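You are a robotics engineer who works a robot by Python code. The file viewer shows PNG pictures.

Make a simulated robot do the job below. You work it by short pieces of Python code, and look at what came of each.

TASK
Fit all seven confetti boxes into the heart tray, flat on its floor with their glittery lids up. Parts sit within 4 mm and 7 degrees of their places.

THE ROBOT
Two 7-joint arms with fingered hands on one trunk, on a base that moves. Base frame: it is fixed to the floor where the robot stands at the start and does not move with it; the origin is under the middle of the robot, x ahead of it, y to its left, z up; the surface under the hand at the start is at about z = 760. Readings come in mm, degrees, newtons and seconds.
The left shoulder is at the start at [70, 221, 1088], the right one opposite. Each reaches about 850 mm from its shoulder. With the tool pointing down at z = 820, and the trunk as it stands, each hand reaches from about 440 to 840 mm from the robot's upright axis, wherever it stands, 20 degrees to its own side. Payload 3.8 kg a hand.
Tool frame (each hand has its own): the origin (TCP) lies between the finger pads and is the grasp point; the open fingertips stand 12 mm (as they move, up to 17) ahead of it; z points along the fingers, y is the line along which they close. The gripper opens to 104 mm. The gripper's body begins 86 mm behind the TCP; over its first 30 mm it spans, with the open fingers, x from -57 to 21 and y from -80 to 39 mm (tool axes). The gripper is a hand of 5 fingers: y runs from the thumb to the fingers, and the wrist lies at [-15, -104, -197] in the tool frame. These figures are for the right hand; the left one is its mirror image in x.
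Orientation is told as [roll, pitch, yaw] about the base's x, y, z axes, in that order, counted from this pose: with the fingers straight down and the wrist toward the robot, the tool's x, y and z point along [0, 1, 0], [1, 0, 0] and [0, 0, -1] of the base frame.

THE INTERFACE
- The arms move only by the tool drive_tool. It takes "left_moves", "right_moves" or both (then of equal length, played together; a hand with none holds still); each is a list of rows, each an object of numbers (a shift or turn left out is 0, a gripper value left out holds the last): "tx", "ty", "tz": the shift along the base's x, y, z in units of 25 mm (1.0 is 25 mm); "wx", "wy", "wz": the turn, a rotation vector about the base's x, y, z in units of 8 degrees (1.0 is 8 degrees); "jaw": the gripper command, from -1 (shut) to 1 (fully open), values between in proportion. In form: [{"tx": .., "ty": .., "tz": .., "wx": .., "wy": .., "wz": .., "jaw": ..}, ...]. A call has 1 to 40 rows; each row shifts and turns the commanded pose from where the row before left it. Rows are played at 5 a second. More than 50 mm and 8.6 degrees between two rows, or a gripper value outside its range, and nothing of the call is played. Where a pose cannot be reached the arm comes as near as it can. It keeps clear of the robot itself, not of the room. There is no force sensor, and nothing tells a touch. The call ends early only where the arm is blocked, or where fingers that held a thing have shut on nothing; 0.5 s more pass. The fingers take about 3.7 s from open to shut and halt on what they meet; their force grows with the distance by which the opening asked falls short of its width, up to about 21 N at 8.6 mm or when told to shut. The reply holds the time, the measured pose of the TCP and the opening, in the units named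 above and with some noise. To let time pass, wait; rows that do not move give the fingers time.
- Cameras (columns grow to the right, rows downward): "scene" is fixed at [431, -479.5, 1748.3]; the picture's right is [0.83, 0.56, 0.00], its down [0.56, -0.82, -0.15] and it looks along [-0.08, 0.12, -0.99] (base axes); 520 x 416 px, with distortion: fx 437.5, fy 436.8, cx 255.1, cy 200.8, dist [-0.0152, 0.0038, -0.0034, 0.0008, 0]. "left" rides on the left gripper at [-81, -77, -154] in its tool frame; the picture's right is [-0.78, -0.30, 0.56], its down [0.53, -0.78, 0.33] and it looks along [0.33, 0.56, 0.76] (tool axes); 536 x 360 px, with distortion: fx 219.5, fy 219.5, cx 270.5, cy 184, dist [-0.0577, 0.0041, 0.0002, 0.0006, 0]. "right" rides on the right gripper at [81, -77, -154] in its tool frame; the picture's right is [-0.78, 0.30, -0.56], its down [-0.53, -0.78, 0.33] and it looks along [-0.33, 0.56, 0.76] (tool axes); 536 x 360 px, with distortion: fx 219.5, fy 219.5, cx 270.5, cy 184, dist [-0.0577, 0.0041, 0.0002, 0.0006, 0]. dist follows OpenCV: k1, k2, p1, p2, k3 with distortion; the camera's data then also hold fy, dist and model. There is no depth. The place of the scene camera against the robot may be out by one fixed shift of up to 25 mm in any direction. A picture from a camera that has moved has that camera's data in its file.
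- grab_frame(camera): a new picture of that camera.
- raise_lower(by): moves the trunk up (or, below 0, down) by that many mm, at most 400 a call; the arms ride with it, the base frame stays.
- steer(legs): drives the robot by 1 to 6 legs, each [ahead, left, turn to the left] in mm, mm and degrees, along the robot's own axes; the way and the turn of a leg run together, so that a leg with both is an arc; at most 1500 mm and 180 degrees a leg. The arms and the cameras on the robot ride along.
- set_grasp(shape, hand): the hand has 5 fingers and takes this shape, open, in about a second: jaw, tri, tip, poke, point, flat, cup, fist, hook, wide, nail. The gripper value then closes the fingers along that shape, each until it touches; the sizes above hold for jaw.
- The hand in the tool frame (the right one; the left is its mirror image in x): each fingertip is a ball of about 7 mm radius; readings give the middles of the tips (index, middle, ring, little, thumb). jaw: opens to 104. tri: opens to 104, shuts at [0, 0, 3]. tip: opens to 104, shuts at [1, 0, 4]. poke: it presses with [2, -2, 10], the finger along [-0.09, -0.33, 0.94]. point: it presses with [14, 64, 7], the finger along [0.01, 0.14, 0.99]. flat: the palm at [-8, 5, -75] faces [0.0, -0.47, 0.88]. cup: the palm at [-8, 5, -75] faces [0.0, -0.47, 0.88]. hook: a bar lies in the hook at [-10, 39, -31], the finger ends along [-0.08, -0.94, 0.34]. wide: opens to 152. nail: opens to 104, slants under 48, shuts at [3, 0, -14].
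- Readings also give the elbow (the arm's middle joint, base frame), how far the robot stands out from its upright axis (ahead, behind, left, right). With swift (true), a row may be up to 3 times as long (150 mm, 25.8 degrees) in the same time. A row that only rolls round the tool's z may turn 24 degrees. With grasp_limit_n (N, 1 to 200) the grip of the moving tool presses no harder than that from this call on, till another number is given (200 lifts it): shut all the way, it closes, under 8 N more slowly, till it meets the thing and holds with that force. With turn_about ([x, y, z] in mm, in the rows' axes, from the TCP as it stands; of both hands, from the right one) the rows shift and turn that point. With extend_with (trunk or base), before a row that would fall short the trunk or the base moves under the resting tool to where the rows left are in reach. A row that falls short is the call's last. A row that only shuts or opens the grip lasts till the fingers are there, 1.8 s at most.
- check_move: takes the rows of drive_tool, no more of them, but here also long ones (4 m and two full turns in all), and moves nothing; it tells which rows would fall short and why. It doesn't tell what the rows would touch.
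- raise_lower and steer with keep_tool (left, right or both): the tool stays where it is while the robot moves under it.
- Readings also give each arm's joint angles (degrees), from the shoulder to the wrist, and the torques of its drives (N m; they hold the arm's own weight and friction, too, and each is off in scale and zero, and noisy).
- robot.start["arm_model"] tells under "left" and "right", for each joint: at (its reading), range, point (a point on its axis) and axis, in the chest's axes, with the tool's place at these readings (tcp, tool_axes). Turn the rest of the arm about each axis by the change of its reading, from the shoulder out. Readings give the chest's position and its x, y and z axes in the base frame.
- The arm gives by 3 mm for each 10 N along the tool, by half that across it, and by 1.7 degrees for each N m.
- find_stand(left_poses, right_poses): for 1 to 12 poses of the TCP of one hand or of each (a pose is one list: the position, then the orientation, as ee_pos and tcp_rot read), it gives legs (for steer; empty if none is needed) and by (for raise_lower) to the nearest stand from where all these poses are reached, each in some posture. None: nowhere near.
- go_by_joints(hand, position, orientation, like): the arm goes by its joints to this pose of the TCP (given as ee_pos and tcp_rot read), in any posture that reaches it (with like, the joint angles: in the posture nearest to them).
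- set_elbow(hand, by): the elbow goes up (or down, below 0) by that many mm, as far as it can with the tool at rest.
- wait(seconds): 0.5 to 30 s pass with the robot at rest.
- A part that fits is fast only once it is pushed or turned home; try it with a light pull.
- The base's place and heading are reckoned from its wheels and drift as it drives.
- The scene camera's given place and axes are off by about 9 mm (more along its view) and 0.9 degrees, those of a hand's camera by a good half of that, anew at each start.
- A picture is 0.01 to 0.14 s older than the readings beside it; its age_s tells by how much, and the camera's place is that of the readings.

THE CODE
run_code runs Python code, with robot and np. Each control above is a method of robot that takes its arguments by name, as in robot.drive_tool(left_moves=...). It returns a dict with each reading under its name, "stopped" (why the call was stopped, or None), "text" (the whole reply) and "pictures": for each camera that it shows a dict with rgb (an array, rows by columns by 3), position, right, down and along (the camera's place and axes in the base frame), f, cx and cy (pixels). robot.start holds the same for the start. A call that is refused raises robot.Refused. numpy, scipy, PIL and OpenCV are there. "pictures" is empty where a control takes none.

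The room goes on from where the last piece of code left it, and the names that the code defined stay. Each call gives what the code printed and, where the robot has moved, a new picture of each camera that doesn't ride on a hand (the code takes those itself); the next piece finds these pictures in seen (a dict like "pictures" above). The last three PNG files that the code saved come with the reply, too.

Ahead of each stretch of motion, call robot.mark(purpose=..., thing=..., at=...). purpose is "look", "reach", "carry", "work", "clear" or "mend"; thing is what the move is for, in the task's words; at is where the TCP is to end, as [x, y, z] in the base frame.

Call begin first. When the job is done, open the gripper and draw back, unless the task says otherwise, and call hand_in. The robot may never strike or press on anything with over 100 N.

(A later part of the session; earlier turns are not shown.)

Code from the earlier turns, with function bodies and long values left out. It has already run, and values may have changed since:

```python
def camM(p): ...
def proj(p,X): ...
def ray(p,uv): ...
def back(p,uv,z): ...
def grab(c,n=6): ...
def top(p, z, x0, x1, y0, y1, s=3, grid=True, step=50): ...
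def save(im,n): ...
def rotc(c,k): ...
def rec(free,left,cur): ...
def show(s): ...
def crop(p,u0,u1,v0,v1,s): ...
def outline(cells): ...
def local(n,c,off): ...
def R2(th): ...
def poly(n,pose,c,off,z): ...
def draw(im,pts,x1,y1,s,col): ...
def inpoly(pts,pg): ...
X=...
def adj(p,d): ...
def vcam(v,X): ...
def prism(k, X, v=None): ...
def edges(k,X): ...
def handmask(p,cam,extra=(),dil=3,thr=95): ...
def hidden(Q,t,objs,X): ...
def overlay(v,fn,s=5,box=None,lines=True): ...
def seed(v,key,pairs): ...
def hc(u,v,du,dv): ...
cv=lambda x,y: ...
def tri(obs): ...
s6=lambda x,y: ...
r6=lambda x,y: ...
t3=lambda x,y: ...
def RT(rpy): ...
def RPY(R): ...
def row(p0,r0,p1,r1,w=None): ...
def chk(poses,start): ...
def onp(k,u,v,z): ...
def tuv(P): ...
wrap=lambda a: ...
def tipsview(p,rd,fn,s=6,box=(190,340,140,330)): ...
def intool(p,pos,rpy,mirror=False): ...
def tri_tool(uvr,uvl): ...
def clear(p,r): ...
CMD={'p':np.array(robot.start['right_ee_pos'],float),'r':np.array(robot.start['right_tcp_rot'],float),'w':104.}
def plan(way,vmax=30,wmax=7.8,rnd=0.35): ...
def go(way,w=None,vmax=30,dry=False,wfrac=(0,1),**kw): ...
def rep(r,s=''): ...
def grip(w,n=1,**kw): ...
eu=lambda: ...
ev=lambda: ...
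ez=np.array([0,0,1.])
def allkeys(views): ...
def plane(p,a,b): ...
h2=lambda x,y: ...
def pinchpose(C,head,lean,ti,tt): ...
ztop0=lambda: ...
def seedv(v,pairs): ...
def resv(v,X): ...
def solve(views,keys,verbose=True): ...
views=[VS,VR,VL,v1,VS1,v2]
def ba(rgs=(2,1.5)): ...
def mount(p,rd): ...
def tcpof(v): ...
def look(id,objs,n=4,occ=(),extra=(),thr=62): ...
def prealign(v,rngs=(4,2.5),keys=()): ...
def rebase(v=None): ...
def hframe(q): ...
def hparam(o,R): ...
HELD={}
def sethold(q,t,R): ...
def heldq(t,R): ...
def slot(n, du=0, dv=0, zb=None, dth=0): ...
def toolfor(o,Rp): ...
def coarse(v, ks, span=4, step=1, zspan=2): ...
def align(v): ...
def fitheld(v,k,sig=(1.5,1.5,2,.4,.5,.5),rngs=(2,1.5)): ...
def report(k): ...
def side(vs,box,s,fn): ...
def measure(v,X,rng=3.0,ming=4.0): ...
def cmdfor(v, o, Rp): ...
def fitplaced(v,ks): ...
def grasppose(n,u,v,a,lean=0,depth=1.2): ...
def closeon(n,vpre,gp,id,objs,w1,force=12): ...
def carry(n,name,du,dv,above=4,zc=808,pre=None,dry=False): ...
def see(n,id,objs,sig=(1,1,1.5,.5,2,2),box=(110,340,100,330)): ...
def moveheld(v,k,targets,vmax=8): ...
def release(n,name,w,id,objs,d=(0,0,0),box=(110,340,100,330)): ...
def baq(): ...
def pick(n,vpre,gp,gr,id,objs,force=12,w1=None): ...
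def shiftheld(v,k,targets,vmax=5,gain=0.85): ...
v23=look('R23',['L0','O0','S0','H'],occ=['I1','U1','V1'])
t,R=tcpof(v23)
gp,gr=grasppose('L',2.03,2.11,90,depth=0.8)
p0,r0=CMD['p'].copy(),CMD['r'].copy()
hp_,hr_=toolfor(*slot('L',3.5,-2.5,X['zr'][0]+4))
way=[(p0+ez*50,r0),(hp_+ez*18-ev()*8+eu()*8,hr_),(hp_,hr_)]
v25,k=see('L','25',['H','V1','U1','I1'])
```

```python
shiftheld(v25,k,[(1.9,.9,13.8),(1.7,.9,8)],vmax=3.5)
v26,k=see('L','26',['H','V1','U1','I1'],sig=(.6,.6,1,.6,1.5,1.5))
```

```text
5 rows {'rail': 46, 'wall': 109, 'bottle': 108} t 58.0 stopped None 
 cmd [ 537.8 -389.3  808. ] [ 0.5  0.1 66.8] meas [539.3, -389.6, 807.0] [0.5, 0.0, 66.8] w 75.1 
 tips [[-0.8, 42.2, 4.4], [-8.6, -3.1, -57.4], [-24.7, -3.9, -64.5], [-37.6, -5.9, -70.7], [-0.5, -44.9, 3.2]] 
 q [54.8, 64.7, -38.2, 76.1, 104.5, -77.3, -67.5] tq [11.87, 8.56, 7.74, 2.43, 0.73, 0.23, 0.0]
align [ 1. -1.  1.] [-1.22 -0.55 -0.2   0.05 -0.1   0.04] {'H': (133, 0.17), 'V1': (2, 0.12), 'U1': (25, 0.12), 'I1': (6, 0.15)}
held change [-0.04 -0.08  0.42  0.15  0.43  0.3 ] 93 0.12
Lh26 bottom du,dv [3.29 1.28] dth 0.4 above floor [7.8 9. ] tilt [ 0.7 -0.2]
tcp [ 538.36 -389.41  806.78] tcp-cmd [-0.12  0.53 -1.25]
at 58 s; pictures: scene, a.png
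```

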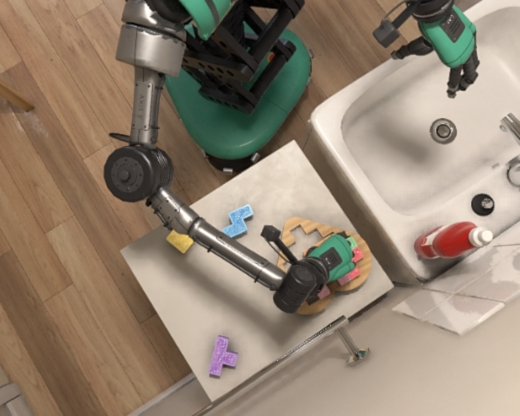

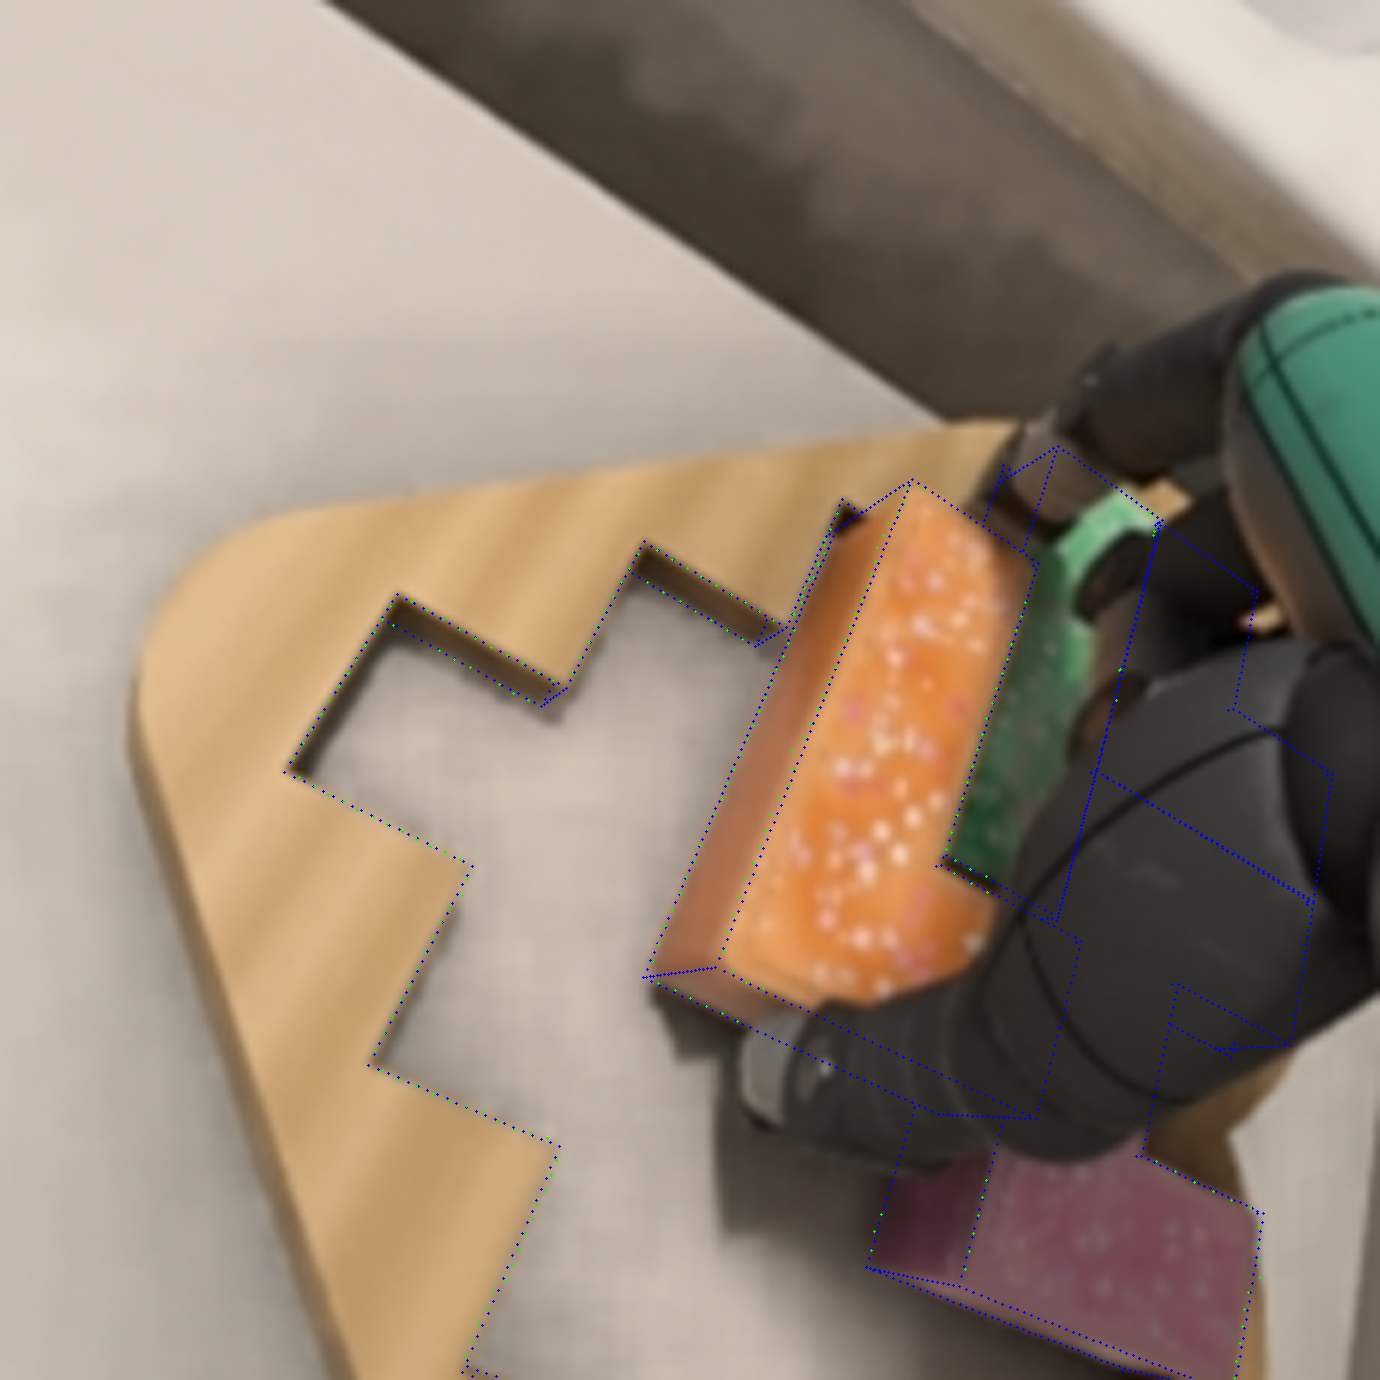

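```python
shiftheld(v26,k,[(-.7,1.2,4.2)],vmax=5)
v27,k=see('L','27',['H','V1','U1','I1'],sig=(.6,.6,1,.4,1,1))
```

```text
3 rows {'rail': 45, 'wall': 109, 'bottle': 105} t 59.1 stopped None 
 cmd [ 539.4 -385.6  803.9] [ 0.5  0.1 66.5] meas [538.2, -384.5, 803.4] [0.4, 0.0, 66.5] w 75.1 
 tips [[-0.8, 42.2, 4.4], [-8.6, -3.1, -57.4], [-24.7, -3.9, -64.5], [-37.6, -5.9, -70.7], [-0.5, -44.9, 3.2]] 
 q [54.5, 64.4, -38.3, 76.5, 104.2, -76.7, -67.0] tq [11.4, 8.81, 7.8, 2.41, 0.66, 0.22, -0.01]
align [ 0. -1.  0.] [ 0.04 -0.63  0.35  0.14 -0.09 -0.08] {'H': (129, 0.2), 'U1': (30, 0.11)}
held change [-0.03 -0.03 -0.17 -0.01  0.05 -0.22] 83 0.09
Lh27 bottom du,dv [-0.68  0.57] dth 0.13 above floor [5.1 6.3] tilt [ 0.8 -0.3]
tcp [ 539.23 -385.49  804.03] tcp-cmd [-0.08 -0.18  0.13]
at 59 s; pictures: scene, a.png
```

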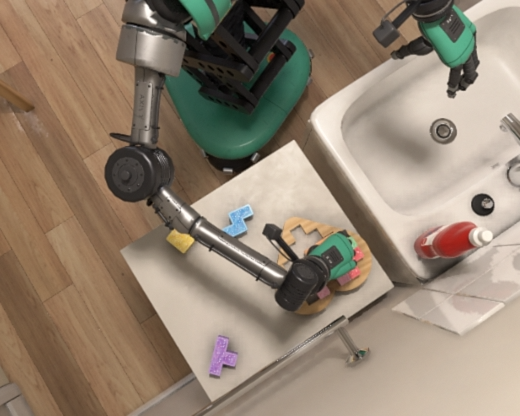

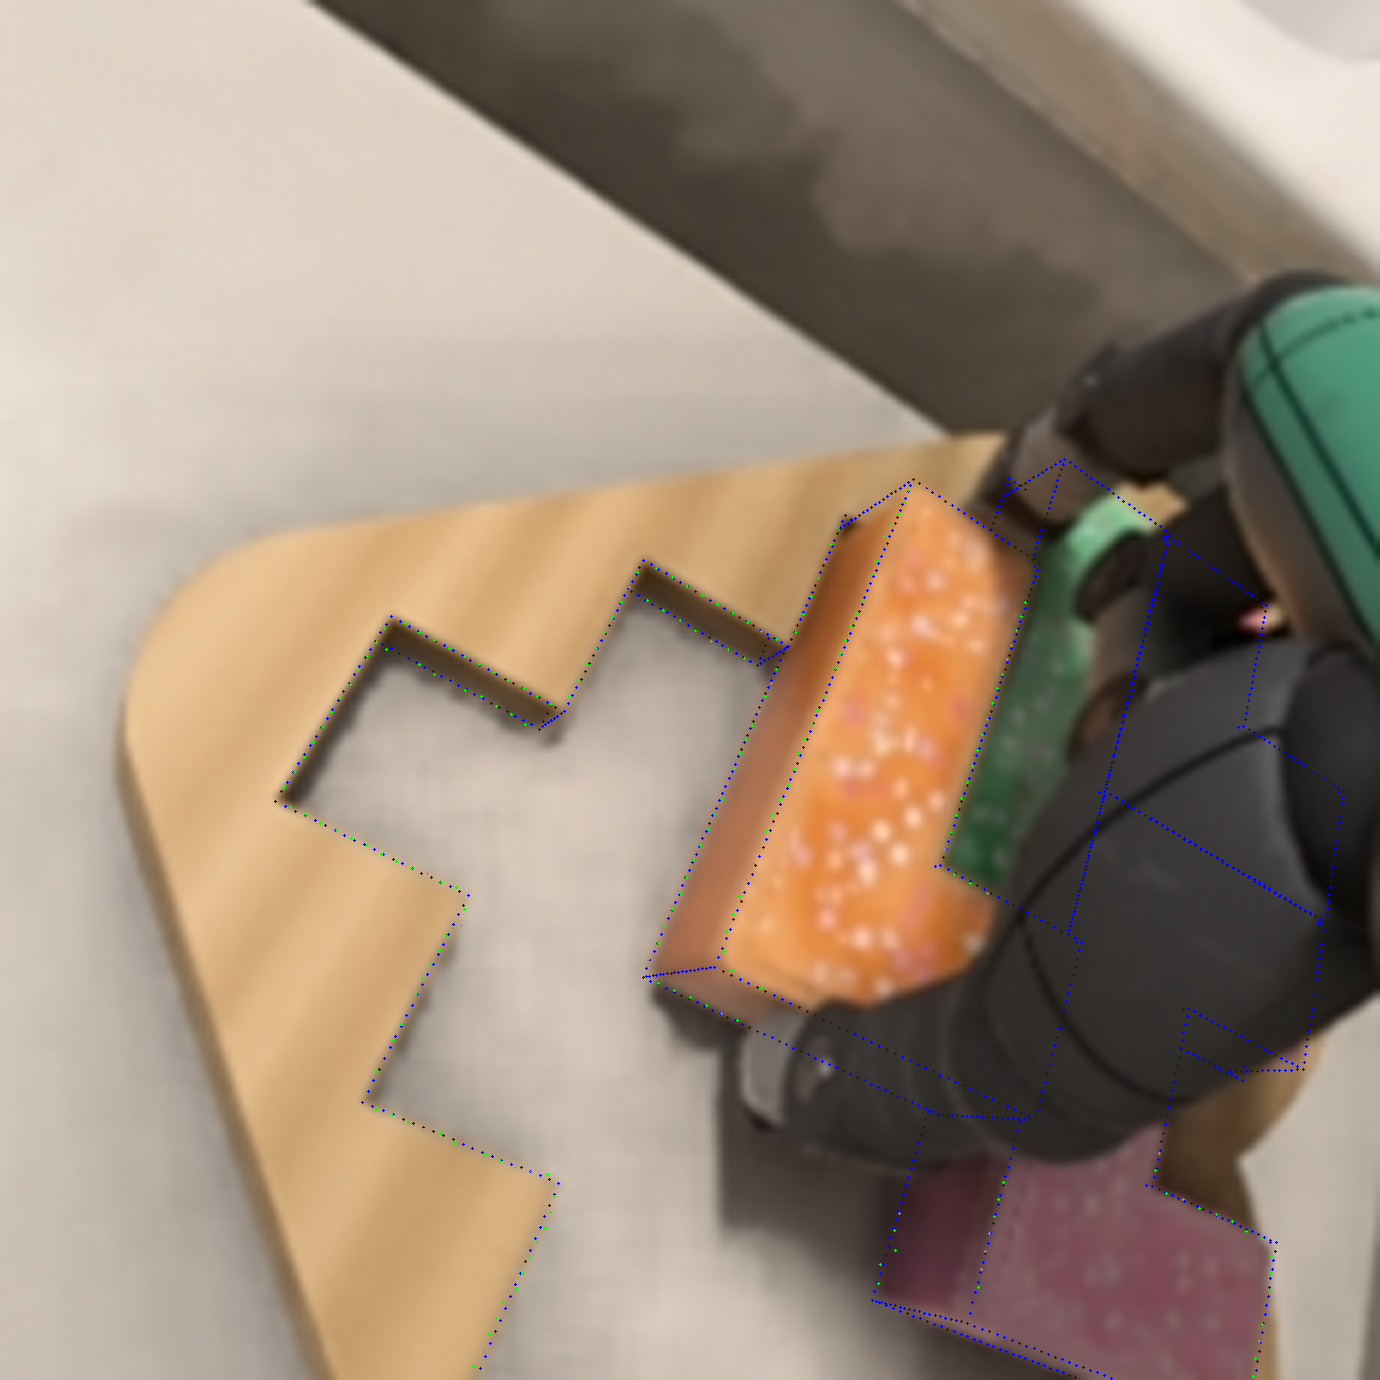

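```python
go([(CMD['p']-ez*1.7+ev()*.6,CMD['r'])])
v28=release('L','orange L confetti box',90,'28',['H','U1','I1','V1'])
```

```text
1 rows {'rail': 44, 'wall': 109, 'bottle': 104} t 59.7 stopped None 
 cmd [ 539.9 -385.9  802.2] [ 0.5  0.1 66.5] meas [541.4, -385.2, 801.9] [0.5, 0.0, 66.3] w 75.1 
 tips [[-0.1, 40.9, 4.2], [-8.6, -3.1, -57.4], [-24.7, -3.9, -64.5], [-37.6, -5.9, -70.7], [-0.5, -44.9, 3.2]] 
 q [54.5, 64.1, -38.4, 76.2, 104.0, -76.5, -66.9] tq [12.2, 7.79, 7.68, 2.41, 0.8, 0.24, -0.01]
grip t 61.2 stopped None 
 cmd [ 539.9 -385.9  802.2] [ 0.5  0.1 66.5] meas [541.6, -384.9, 802.2] [0.4, 0.0, 66.3] w 91.1 
 tips [[-0.1, 51.4, 4.2], [-8.7, -3.6, -47.3], [-25.2, -7.2, -57.7], [-36.2, -7.9, -63.1], [0.3, -53.3, 3.5]] 
 q [54.5, 64.1, -38.4, 76.2, 103.9, -76.5, -66.9] tq [11.65, 8.38, 7.55, 2.14, 0.69, 0.22, -0.01]
align [ 0. -1.  0.] [-0.   -0.69  0.76  0.09 -0.12  0.1 ] {'H': (127, 0.17), 'U1': (29, 0.08), 'I1': (24, 0.35)}
92 0.1 L1 du,dv [-1.13  1.38] dth 0.42
at 61 s; pictures: scene, a.png
```

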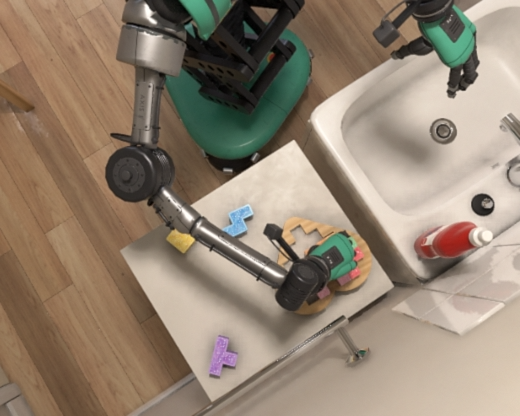

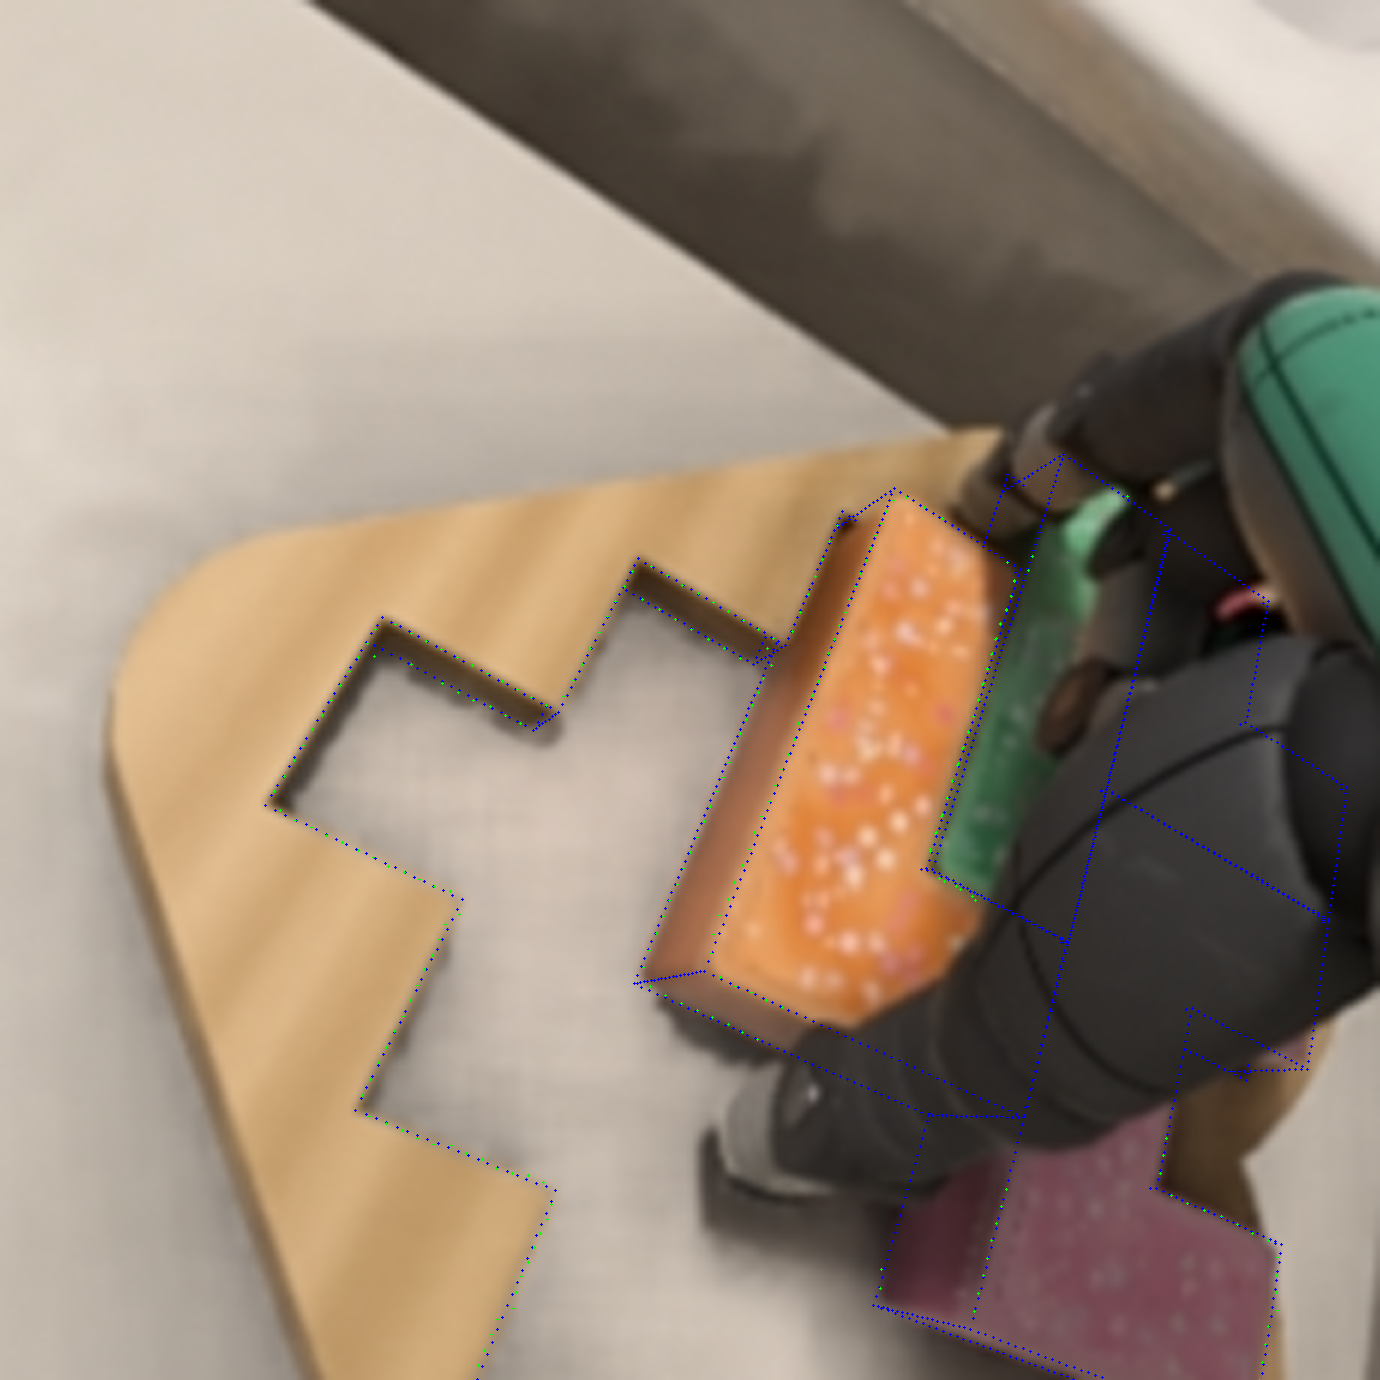

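```python
gp,gr=grasppose('O',4.5+10/25.9,2.5,0,depth=0.8);print(gp,gr)
p0,r0=CMD['p'].copy(),CMD['r'].copy()
way=[(p0+ez*34-ev()*2,r0),(p0+ez*32+(gp-p0)*[.6,.6,0],r0+(gr-r0)*.6),(gp+ez*30,gr),(gp,gr)]
Q=go(way,dry=True)
robot.mark(purpose='reach',thing='yellow square confetti box',at=[float(x) for x in gp])
go(way,w=70,wfrac=(.25,.6))
v29=look('R29',['O0','S0','H','L1','U1'],occ=['I1','V1']);align(v29);t,R=tcpof(v29);print(t-gp,RPY(R)-gr)
overlay(v29,'a.png',4,[0,380,0,340])
```

```text
[ 270.51741843 -548.13240868  782.11462553] [ 0.          0.         -4.16402303]
14 rows {'rail': 44, 'wall': 109, 'bottle': 104} every row is in reach
14 rows {'rail': 44, 'wall': 109, 'bottle': 104} t 64.5 stopped None 
 cmd [ 270.5 -548.1  782.1] [ 0.   0.  -4.2] meas [268.6, -546.2, 781.2] [0.0, -0.3, -4.2] w 68.6 
 tips [[-0.4, 41.5, 4.2], [-8.7, -3.6, -47.3], [-25.1, -7.0, -55.3], [-36.8, -8.3, -61.7], [-0.1, -42.9, 3.0]] 
 q [59.4, 131.6, -93.0, 120.2, 137.3, -11.5, -47.0] tq [-1.28, 8.41, 6.11, -1.21, 0.07, 0.52, -0.01]
align [ 1.  2. -2.] [ 1.5   0.94 -0.07  0.11 -0.05  0.25] {'O0': (92, 0.13), 'S0': (128, 0.08), 'H': (57, 0.17), 'L1': (11, 0.02), 'U1': (20, 0.03)}
[-0.46548383  1.9053722  -0.8722996 ] [ 0.11759674 -0.39074951 -0.05558968]
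at 65 s; pictures: scene, a.png
```

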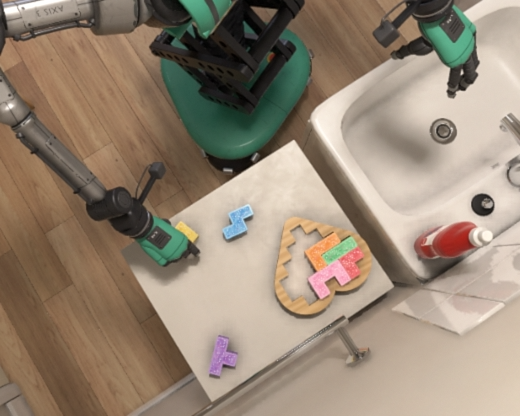

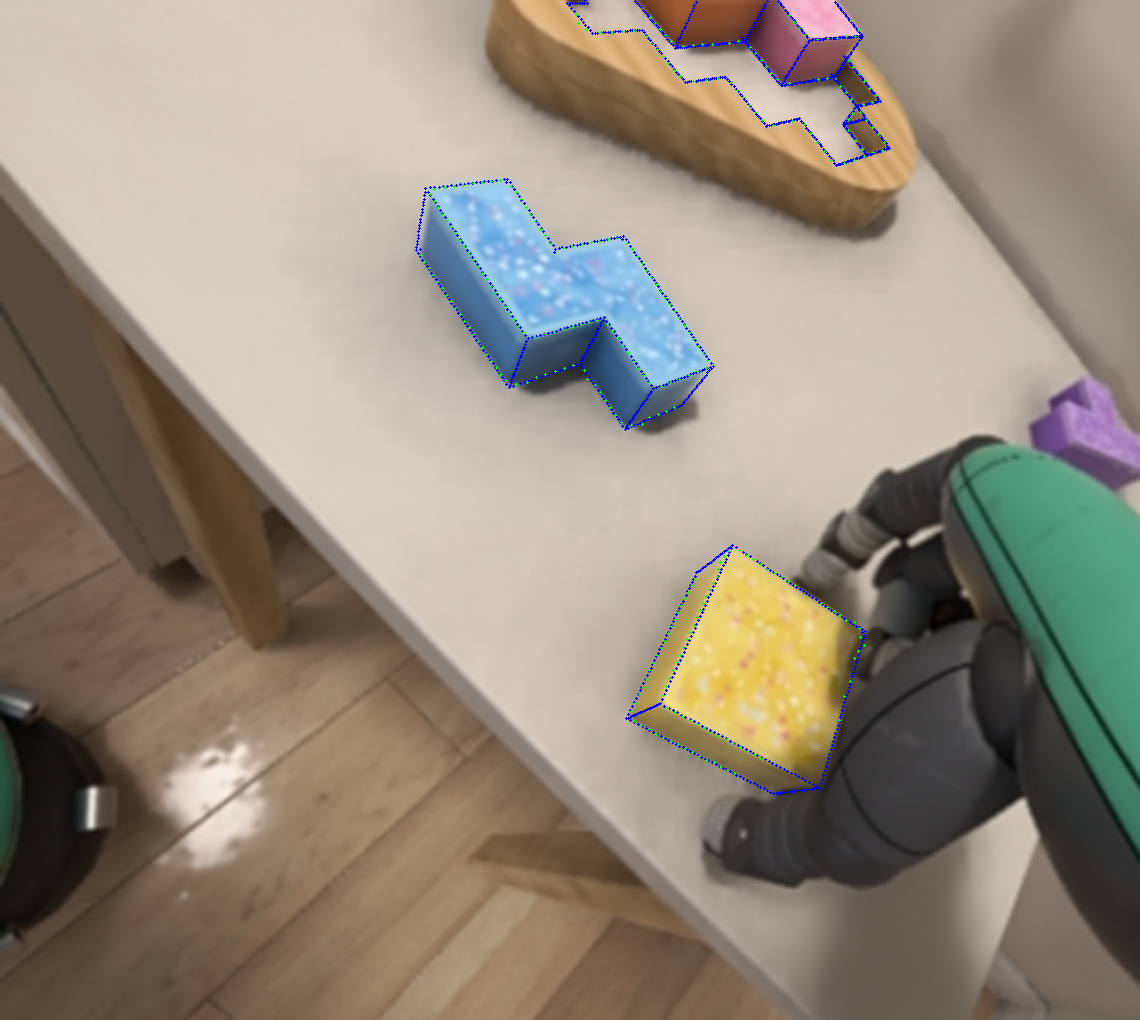

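```python
def closeon(n,vpre,gp,id,objs,w1,force=12,gain=.7,occ=()):
    t,R=tcpof(vpre)
    go([(CMD['p']+(gp-t)*gain,CMD['r'])],w=w1,grasp_limit_n=force)
    grip(0)
    k=n+'h'+id;X[k]=np.r_[X[n+'0'],ztop0(),0,0]
    v=look('R'+id,objs+[k],occ=occ)
    if objs: align(v)
    sethold(X[k],*tcpof(v));print('tcp-gp',tcpof(v)[0]-gp)
    fitheld(v,k,(2,2,3,.3,.7,.7),(3,2,1.5));sethold(X[k],*tcpof(v));overlay(v,'a.png',8,[170,330,140,310]);print('held',HELD['o'])
    return v,k
v30,k=closeon('O',v29,gp,'30',['S0','H','L1','U1'],60,force=18,occ=['I1','V1'])
```

```text
1 rows {'rail': 245, 'wall': 293, 'bottle': 422} t 65.2 stopped None 
 cmd [ 270.8 -549.5  782.7] [ 0.   0.  -4.2] meas [271.2, -548.4, 782.9] [-0.1, -0.3, -4.2] w 58.2 
 tips [[-0.2, 35.0, 3.6], [-8.6, -3.8, -47.9], [-25.1, -7.0, -55.3], [-36.6, -7.7, -62.1], [-0.2, -37.1, 2.5]] 
 q [59.6, 131.6, -92.7, 119.7, 137.4, -12.2, -47.0] tq [-0.61, 8.25, 5.96, -1.45, 0.16, 0.44, 0.0]
grip t 66.8 stopped None 
 cmd [ 270.8 -549.5  782.7] [ 0.   0.  -4.2] meas [271.2, -548.2, 782.8] [-0.1, -0.3, -4.2] w 43.5 
 tips [[0.3, 28.3, 3.6], [-8.5, -3.8, -54.3], [-24.6, -7.3, -62.2], [-36.1, -8.5, -66.7], [0.6, -31.5, 2.6]] 
 q [59.6, 131.6, -92.7, 119.7, 137.4, -12.2, -47.0] tq [-0.83, 8.67, 5.97, -1.56, 0.16, 0.44, 0.0]
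align [ 1.  1. -2.] [ 0.65  0.72 -0.06  0.18 -0.02  0.12] {'S0': (130, 0.08), 'H': (57, 0.15), 'L1': (12, 0.01), 'U1': (21, 0.04)}
tcp-gp [ 0.15908814 -0.67774582  1.29178533]
held change [ 0.15 -0.29 -0.06  0.1  -0.43 -0.09] 85 0.12
Oh30 bottom du,dv [ 179.88 -192.18] dth 18.98 above floor [-18.3 -17.8] tilt [-0.4 -0.1]
held [10.39154661 -0.79190141  0.38837826]
at 67 s; pictures: scene, a.png
```

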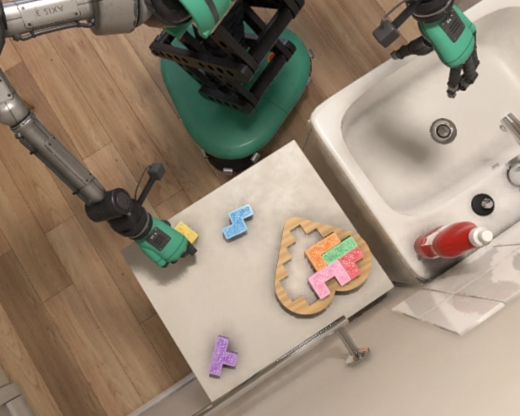

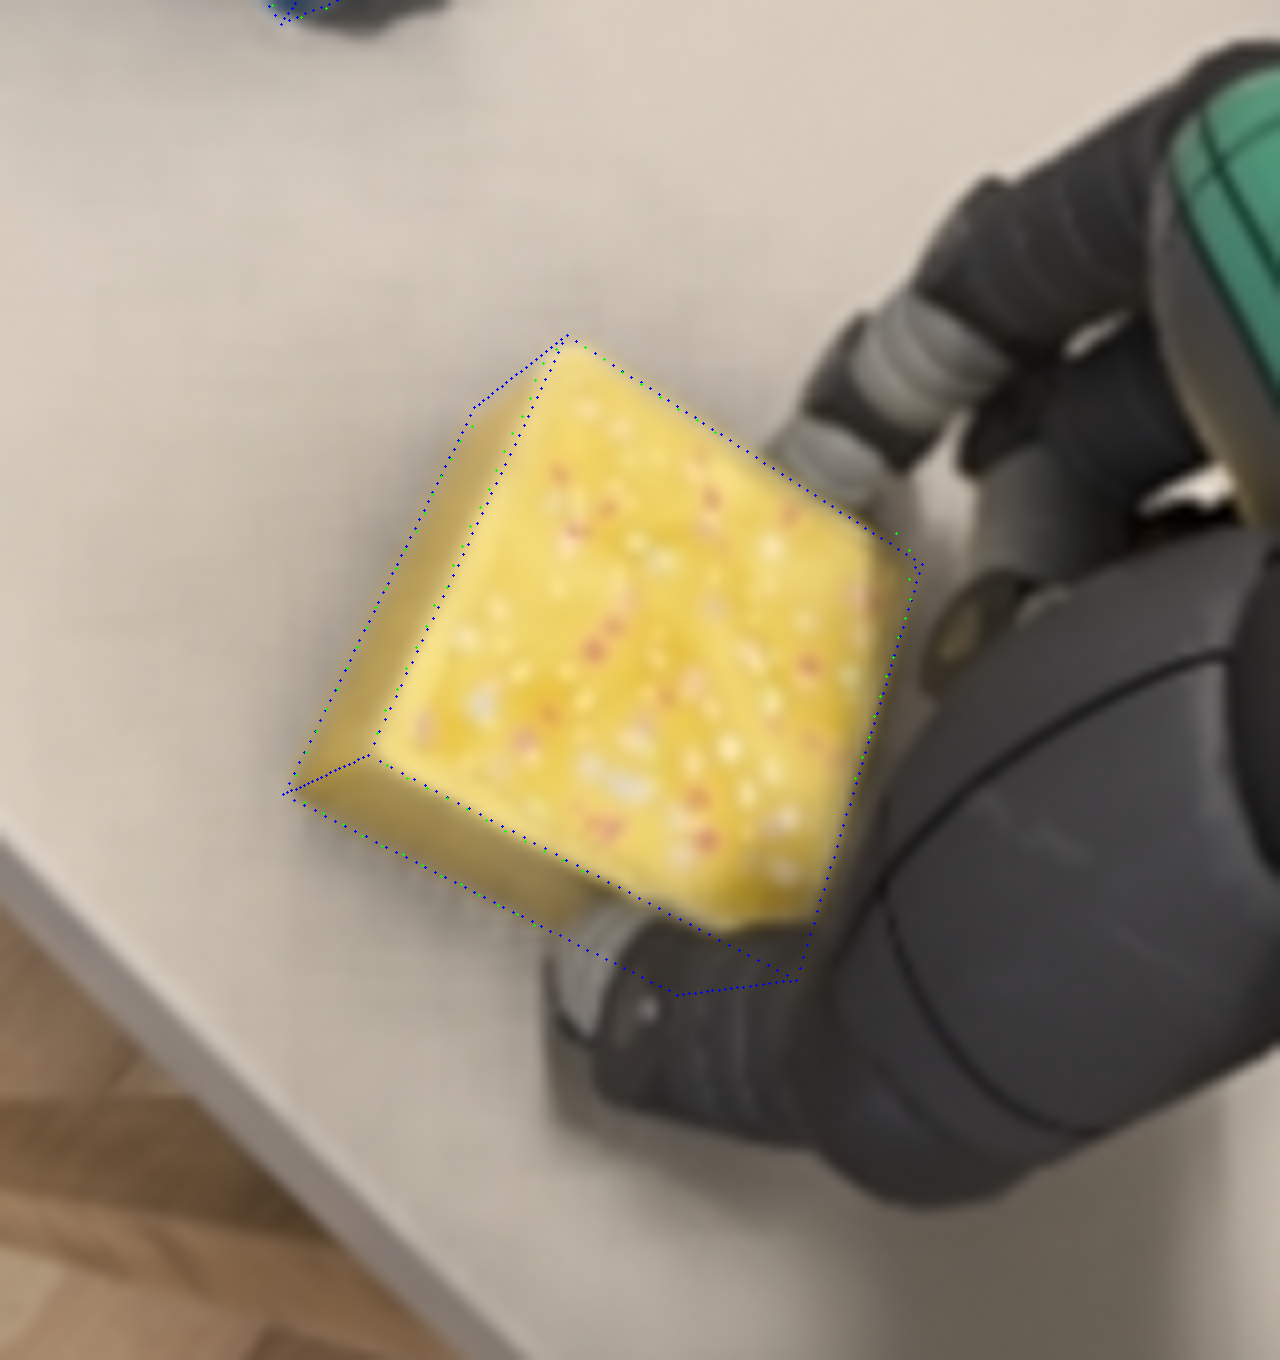

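```python
p0,r0=CMD['p'].copy(),CMD['r'].copy()
hp_,hr_=toolfor(*slot('O',3,-2.5,X['zr'][0]+7))
way=[(p0+ez*52,r0),(hp_+ez*16-ev()*8+eu()*8,hr_),(hp_,hr_)]
go(way,dry=True)
robot.mark(purpose='carry',thing='yellow square confetti box',at=[float(x) for x in toolfor(*slot('O'))[0]])
go(way)
v31,k=see('O','31',['H','V1','U1','I1','L1'],sig=(1,1,1.5,.7,4,3))
```

```text
12 rows {'rail': 66, 'wall': 103, 'bottle': 191} every row is in reach
12 rows {'rail': 66, 'wall': 103, 'bottle': 191} t 70.5 stopped None 
 cmd [ 511.4 -460.6  819.7] [  0.4  -0.2 -23.1] meas [511.6, -460.0, 818.7] [0.3, -0.2, -23.3] w 43.2 
 tips [[0.3, 28.3, 3.6], [-8.6, -2.6, -58.1], [-25.2, -5.2, -64.7], [-36.7, -6.0, -69.6], [0.6, -31.5, 2.6]] 
 q [53.7, 90.6, -53.7, 109.6, 55.6, -53.4, 55.9] tq [7.8, 9.55, 8.32, 0.36, -0.54, 0.47, 0.04]
align [1. 0. 0.] [-0.21  0.1  -0.6  -0.1  -0.01 -0.19] {'H': (141, 0.13), 'V1': (57, 0.16), 'U1': (82, 0.1), 'I1': (95, 0.1), 'L1': (128, 0.17)}
held change [-0.09  0.24  0.13  0.2  -1.14  0.18] 85 0.07
Oh31 bottom du,dv [ 2.94 -1.26] dth 0.16 above floor [16.4 17.8] tilt [-1.4  0.4]
tcp [ 512.8  -460.67  818.3 ] tcp-cmd [-0.5   1.36 -1.38]
at 70 s; pictures: scene, a.png
```

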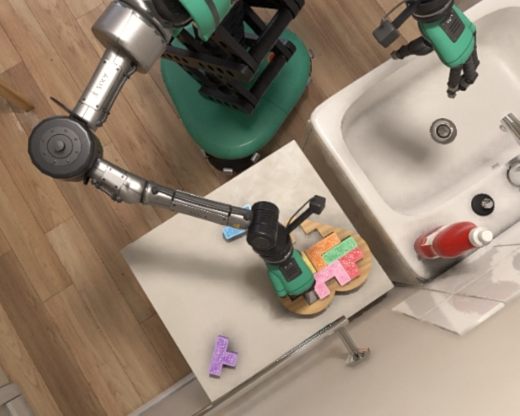

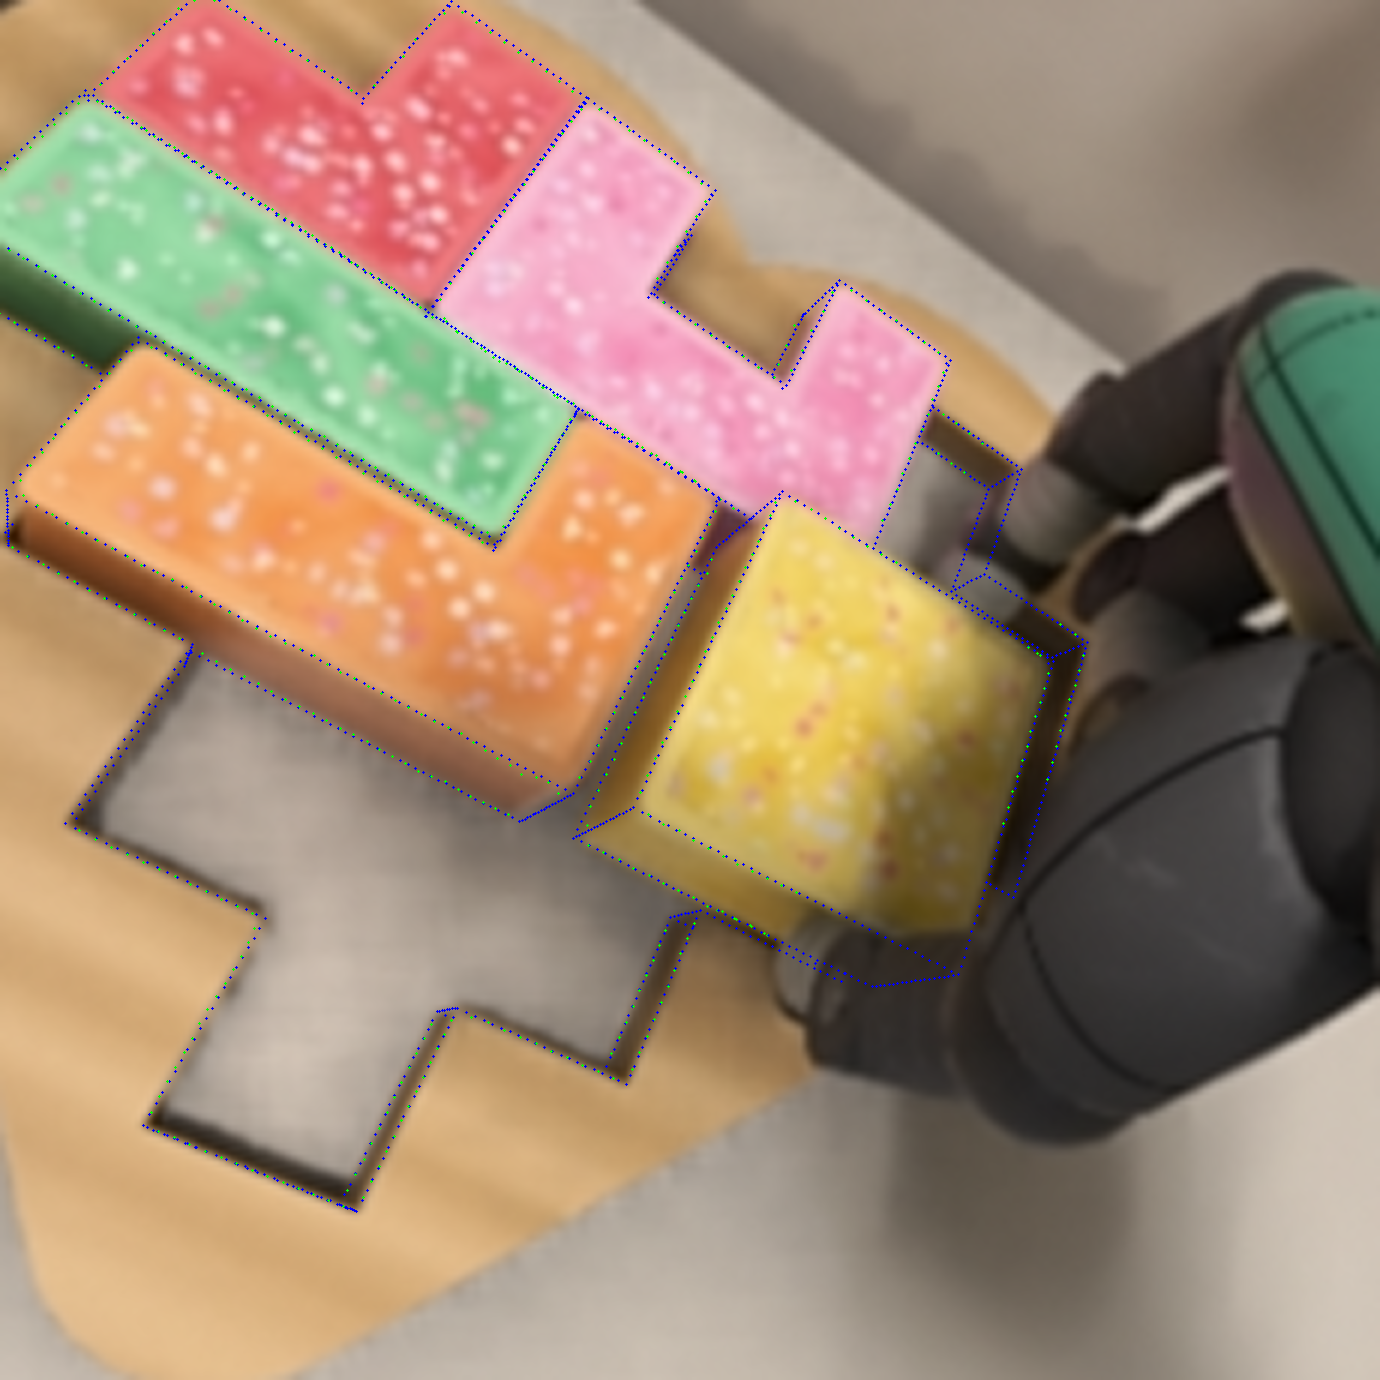

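```python
def refit(v,ks):
    sv={k:X[k].copy() for k in ks};measure(v,X,1.5);solve([v],ks+['v_'+v['id']],False)
    for k in ks: report(k)
refit(v31,['V1','U1','I1','L1',k])
moveheld(v31,k,[(-.6,.4,14)],vmax=5)
v32,k=see('O','32',['H','V1','U1','I1','L1'],sig=(.6,.6,1,.4,1,1))
```

```text
V1 du,dv [-0.25  0.91] dth -0.07
U1 du,dv [-0.52  1.27] dth 0.28
I1 du,dv [-0.42  1.93] dth -0.22
L1 du,dv [-0.79  1.4 ] dth 0.44
Oh31 bottom du,dv [ 3.1  -1.31] dth 0.11 above floor [16.3 17.7] tilt [-1.4  0.4]
3 rows {'rail': 68, 'wall': 101, 'bottle': 190} t 71.3 stopped None 
 cmd [ 514.2 -458.5  816.4] [  1.8   0.  -23.3] meas [514.2, -457.4, 815.6] [1.5, 0.2, -23.2] w 43.2 
 tips [[0.3, 28.3, 3.6], [-8.6, -2.6, -58.1], [-25.2, -5.2, -64.7], [-36.7, -6.0, -69.6], [0.6, -31.5, 2.6]] 
 q [53.5, 90.4, -53.9, 109.1, 56.7, -52.1, 55.8] tq [7.74, 9.24, 8.55, -0.08, -0.41, 0.48, -0.05]
align [0. 0. 0.] [-0.04  0.48  1.02  0.02 -0.06 -0.01] {'H': (139, 0.15), 'V1': (56, 0.09), 'U1': (82, 0.08), 'I1': (93, 0.15), 'L1': (129, 0.14)}
held change [ 0.05  0.09  0.09  0.06 -0.04 -0.09] 66 0.05
Oh32 bottom du,dv [-0.65 -0.72] dth 0.23 above floor [14.5 14.5] tilt [0. 0.]
tcp [ 514.45 -458.34  815.3 ] tcp-cmd [-0.22  0.19 -1.1 ]
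at 71 s; pictures: scene, a.png
```

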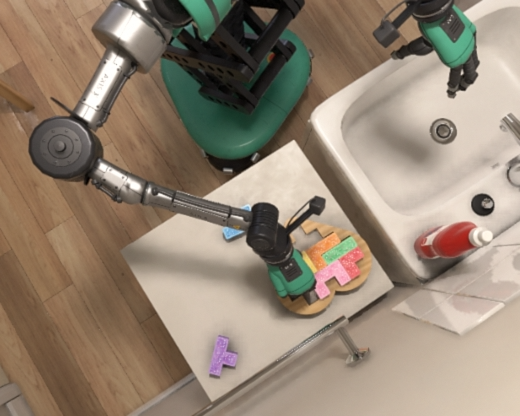

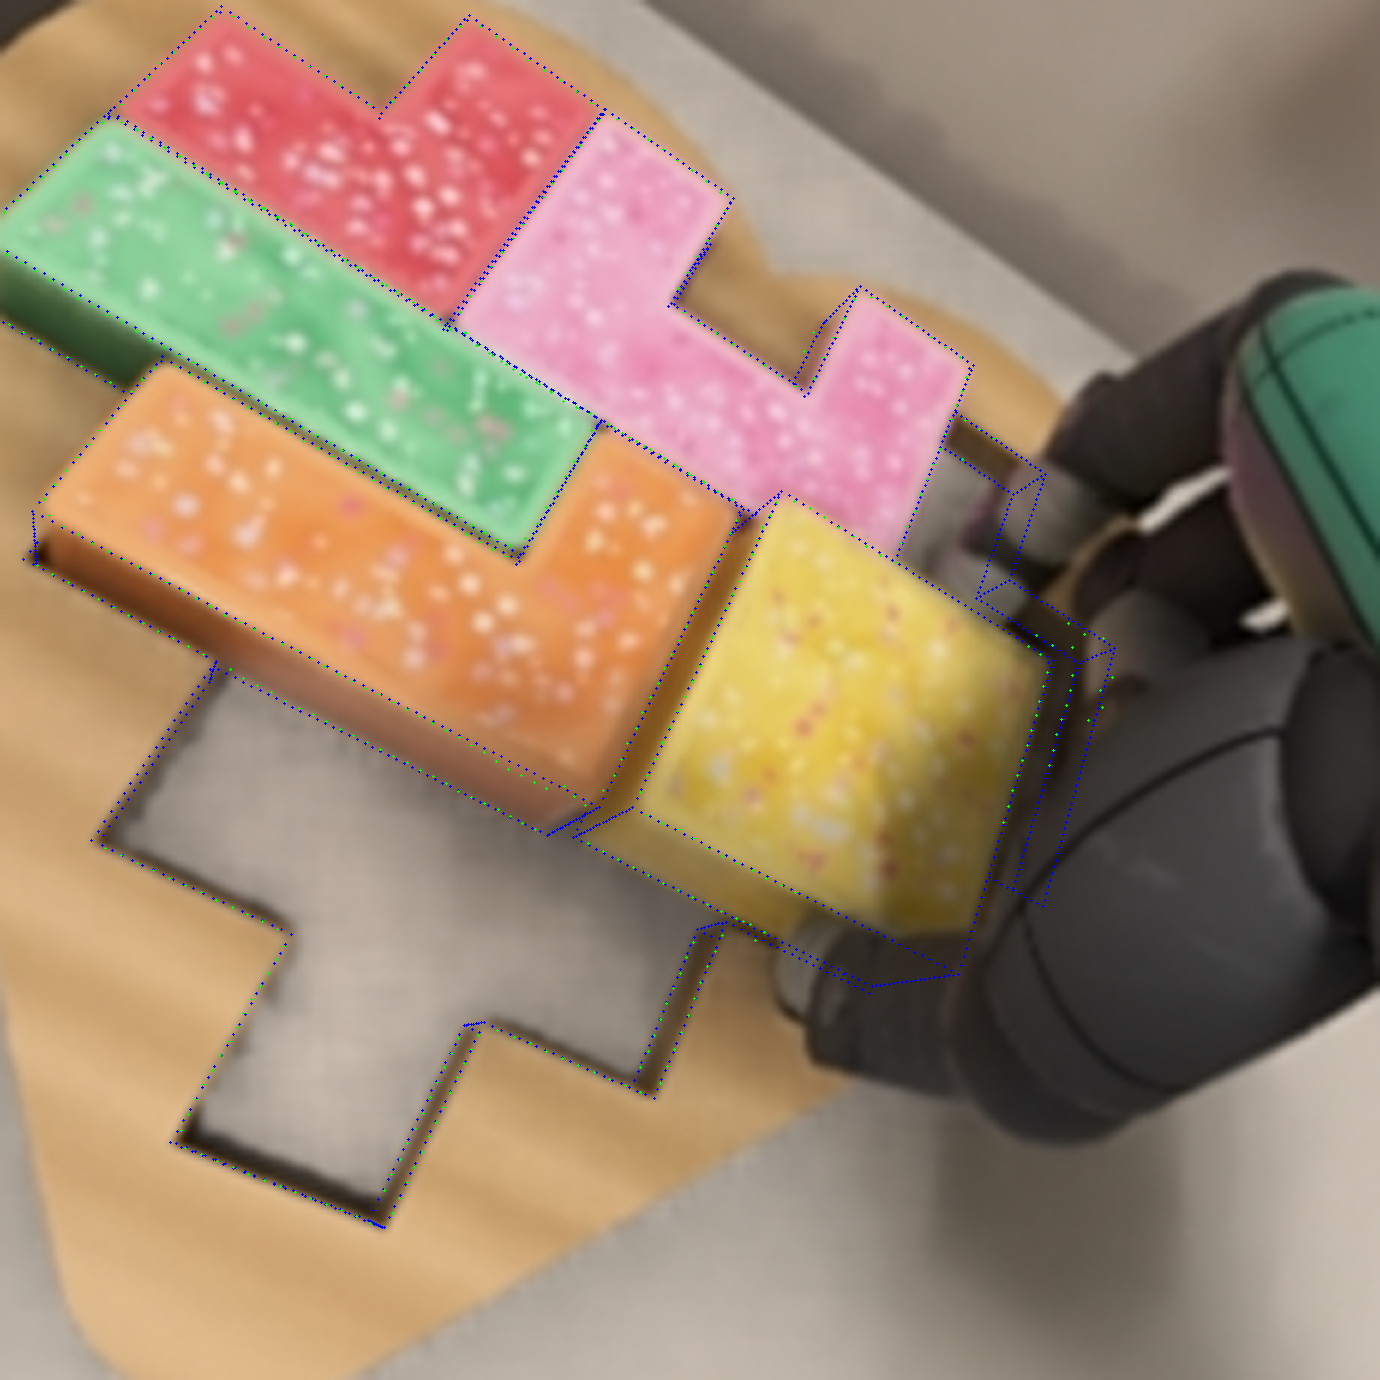

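```python
shiftheld(v32,k,[(-.7,.5,13),(-.7,.5,8)],vmax=4)
v33,k=see('O','33',['H','V1','U1','I1','L1'],sig=(.6,.6,1,.7,2,2))
```

```text
4 rows {'rail': 68, 'wall': 100, 'bottle': 189} t 72.3 stopped None 
 cmd [ 515.3 -458.9  809.9] [  1.8   0.  -23.4] meas [514.6, -458.2, 808.9] [1.5, 0.1, -23.2] w 43.2 
 tips [[0.3, 28.3, 3.6], [-8.6, -2.6, -58.1], [-25.2, -5.2, -64.7], [-36.7, -6.0, -69.6], [0.6, -31.5, 2.6]] 
 q [53.0, 90.0, -54.3, 108.7, 55.9, -51.5, 56.3] tq [7.84, 9.01, 8.32, 0.33, -0.52, 0.44, 0.05]
align [1. 0. 0.] [ 0.18  1.07  0.41  0.07 -0.11 -0.04] {'H': (136, 0.14), 'V1': (59, 0.08), 'U1': (86, 0.08), 'I1': (96, 0.13), 'L1': (132, 0.15)}
held change [-0.01  0.02 -0.03 -0.09  0.01  0.01] 63 0.06
Oh33 bottom du,dv [-0.72 -0.32] dth 0.21 above floor [7.9 7.9] tilt [0. 0.]
tcp [ 514.85 -458.46  808.77] tcp-cmd [-0.21 -0.58 -1.13]
at 72 s; pictures: scene, a.png
```

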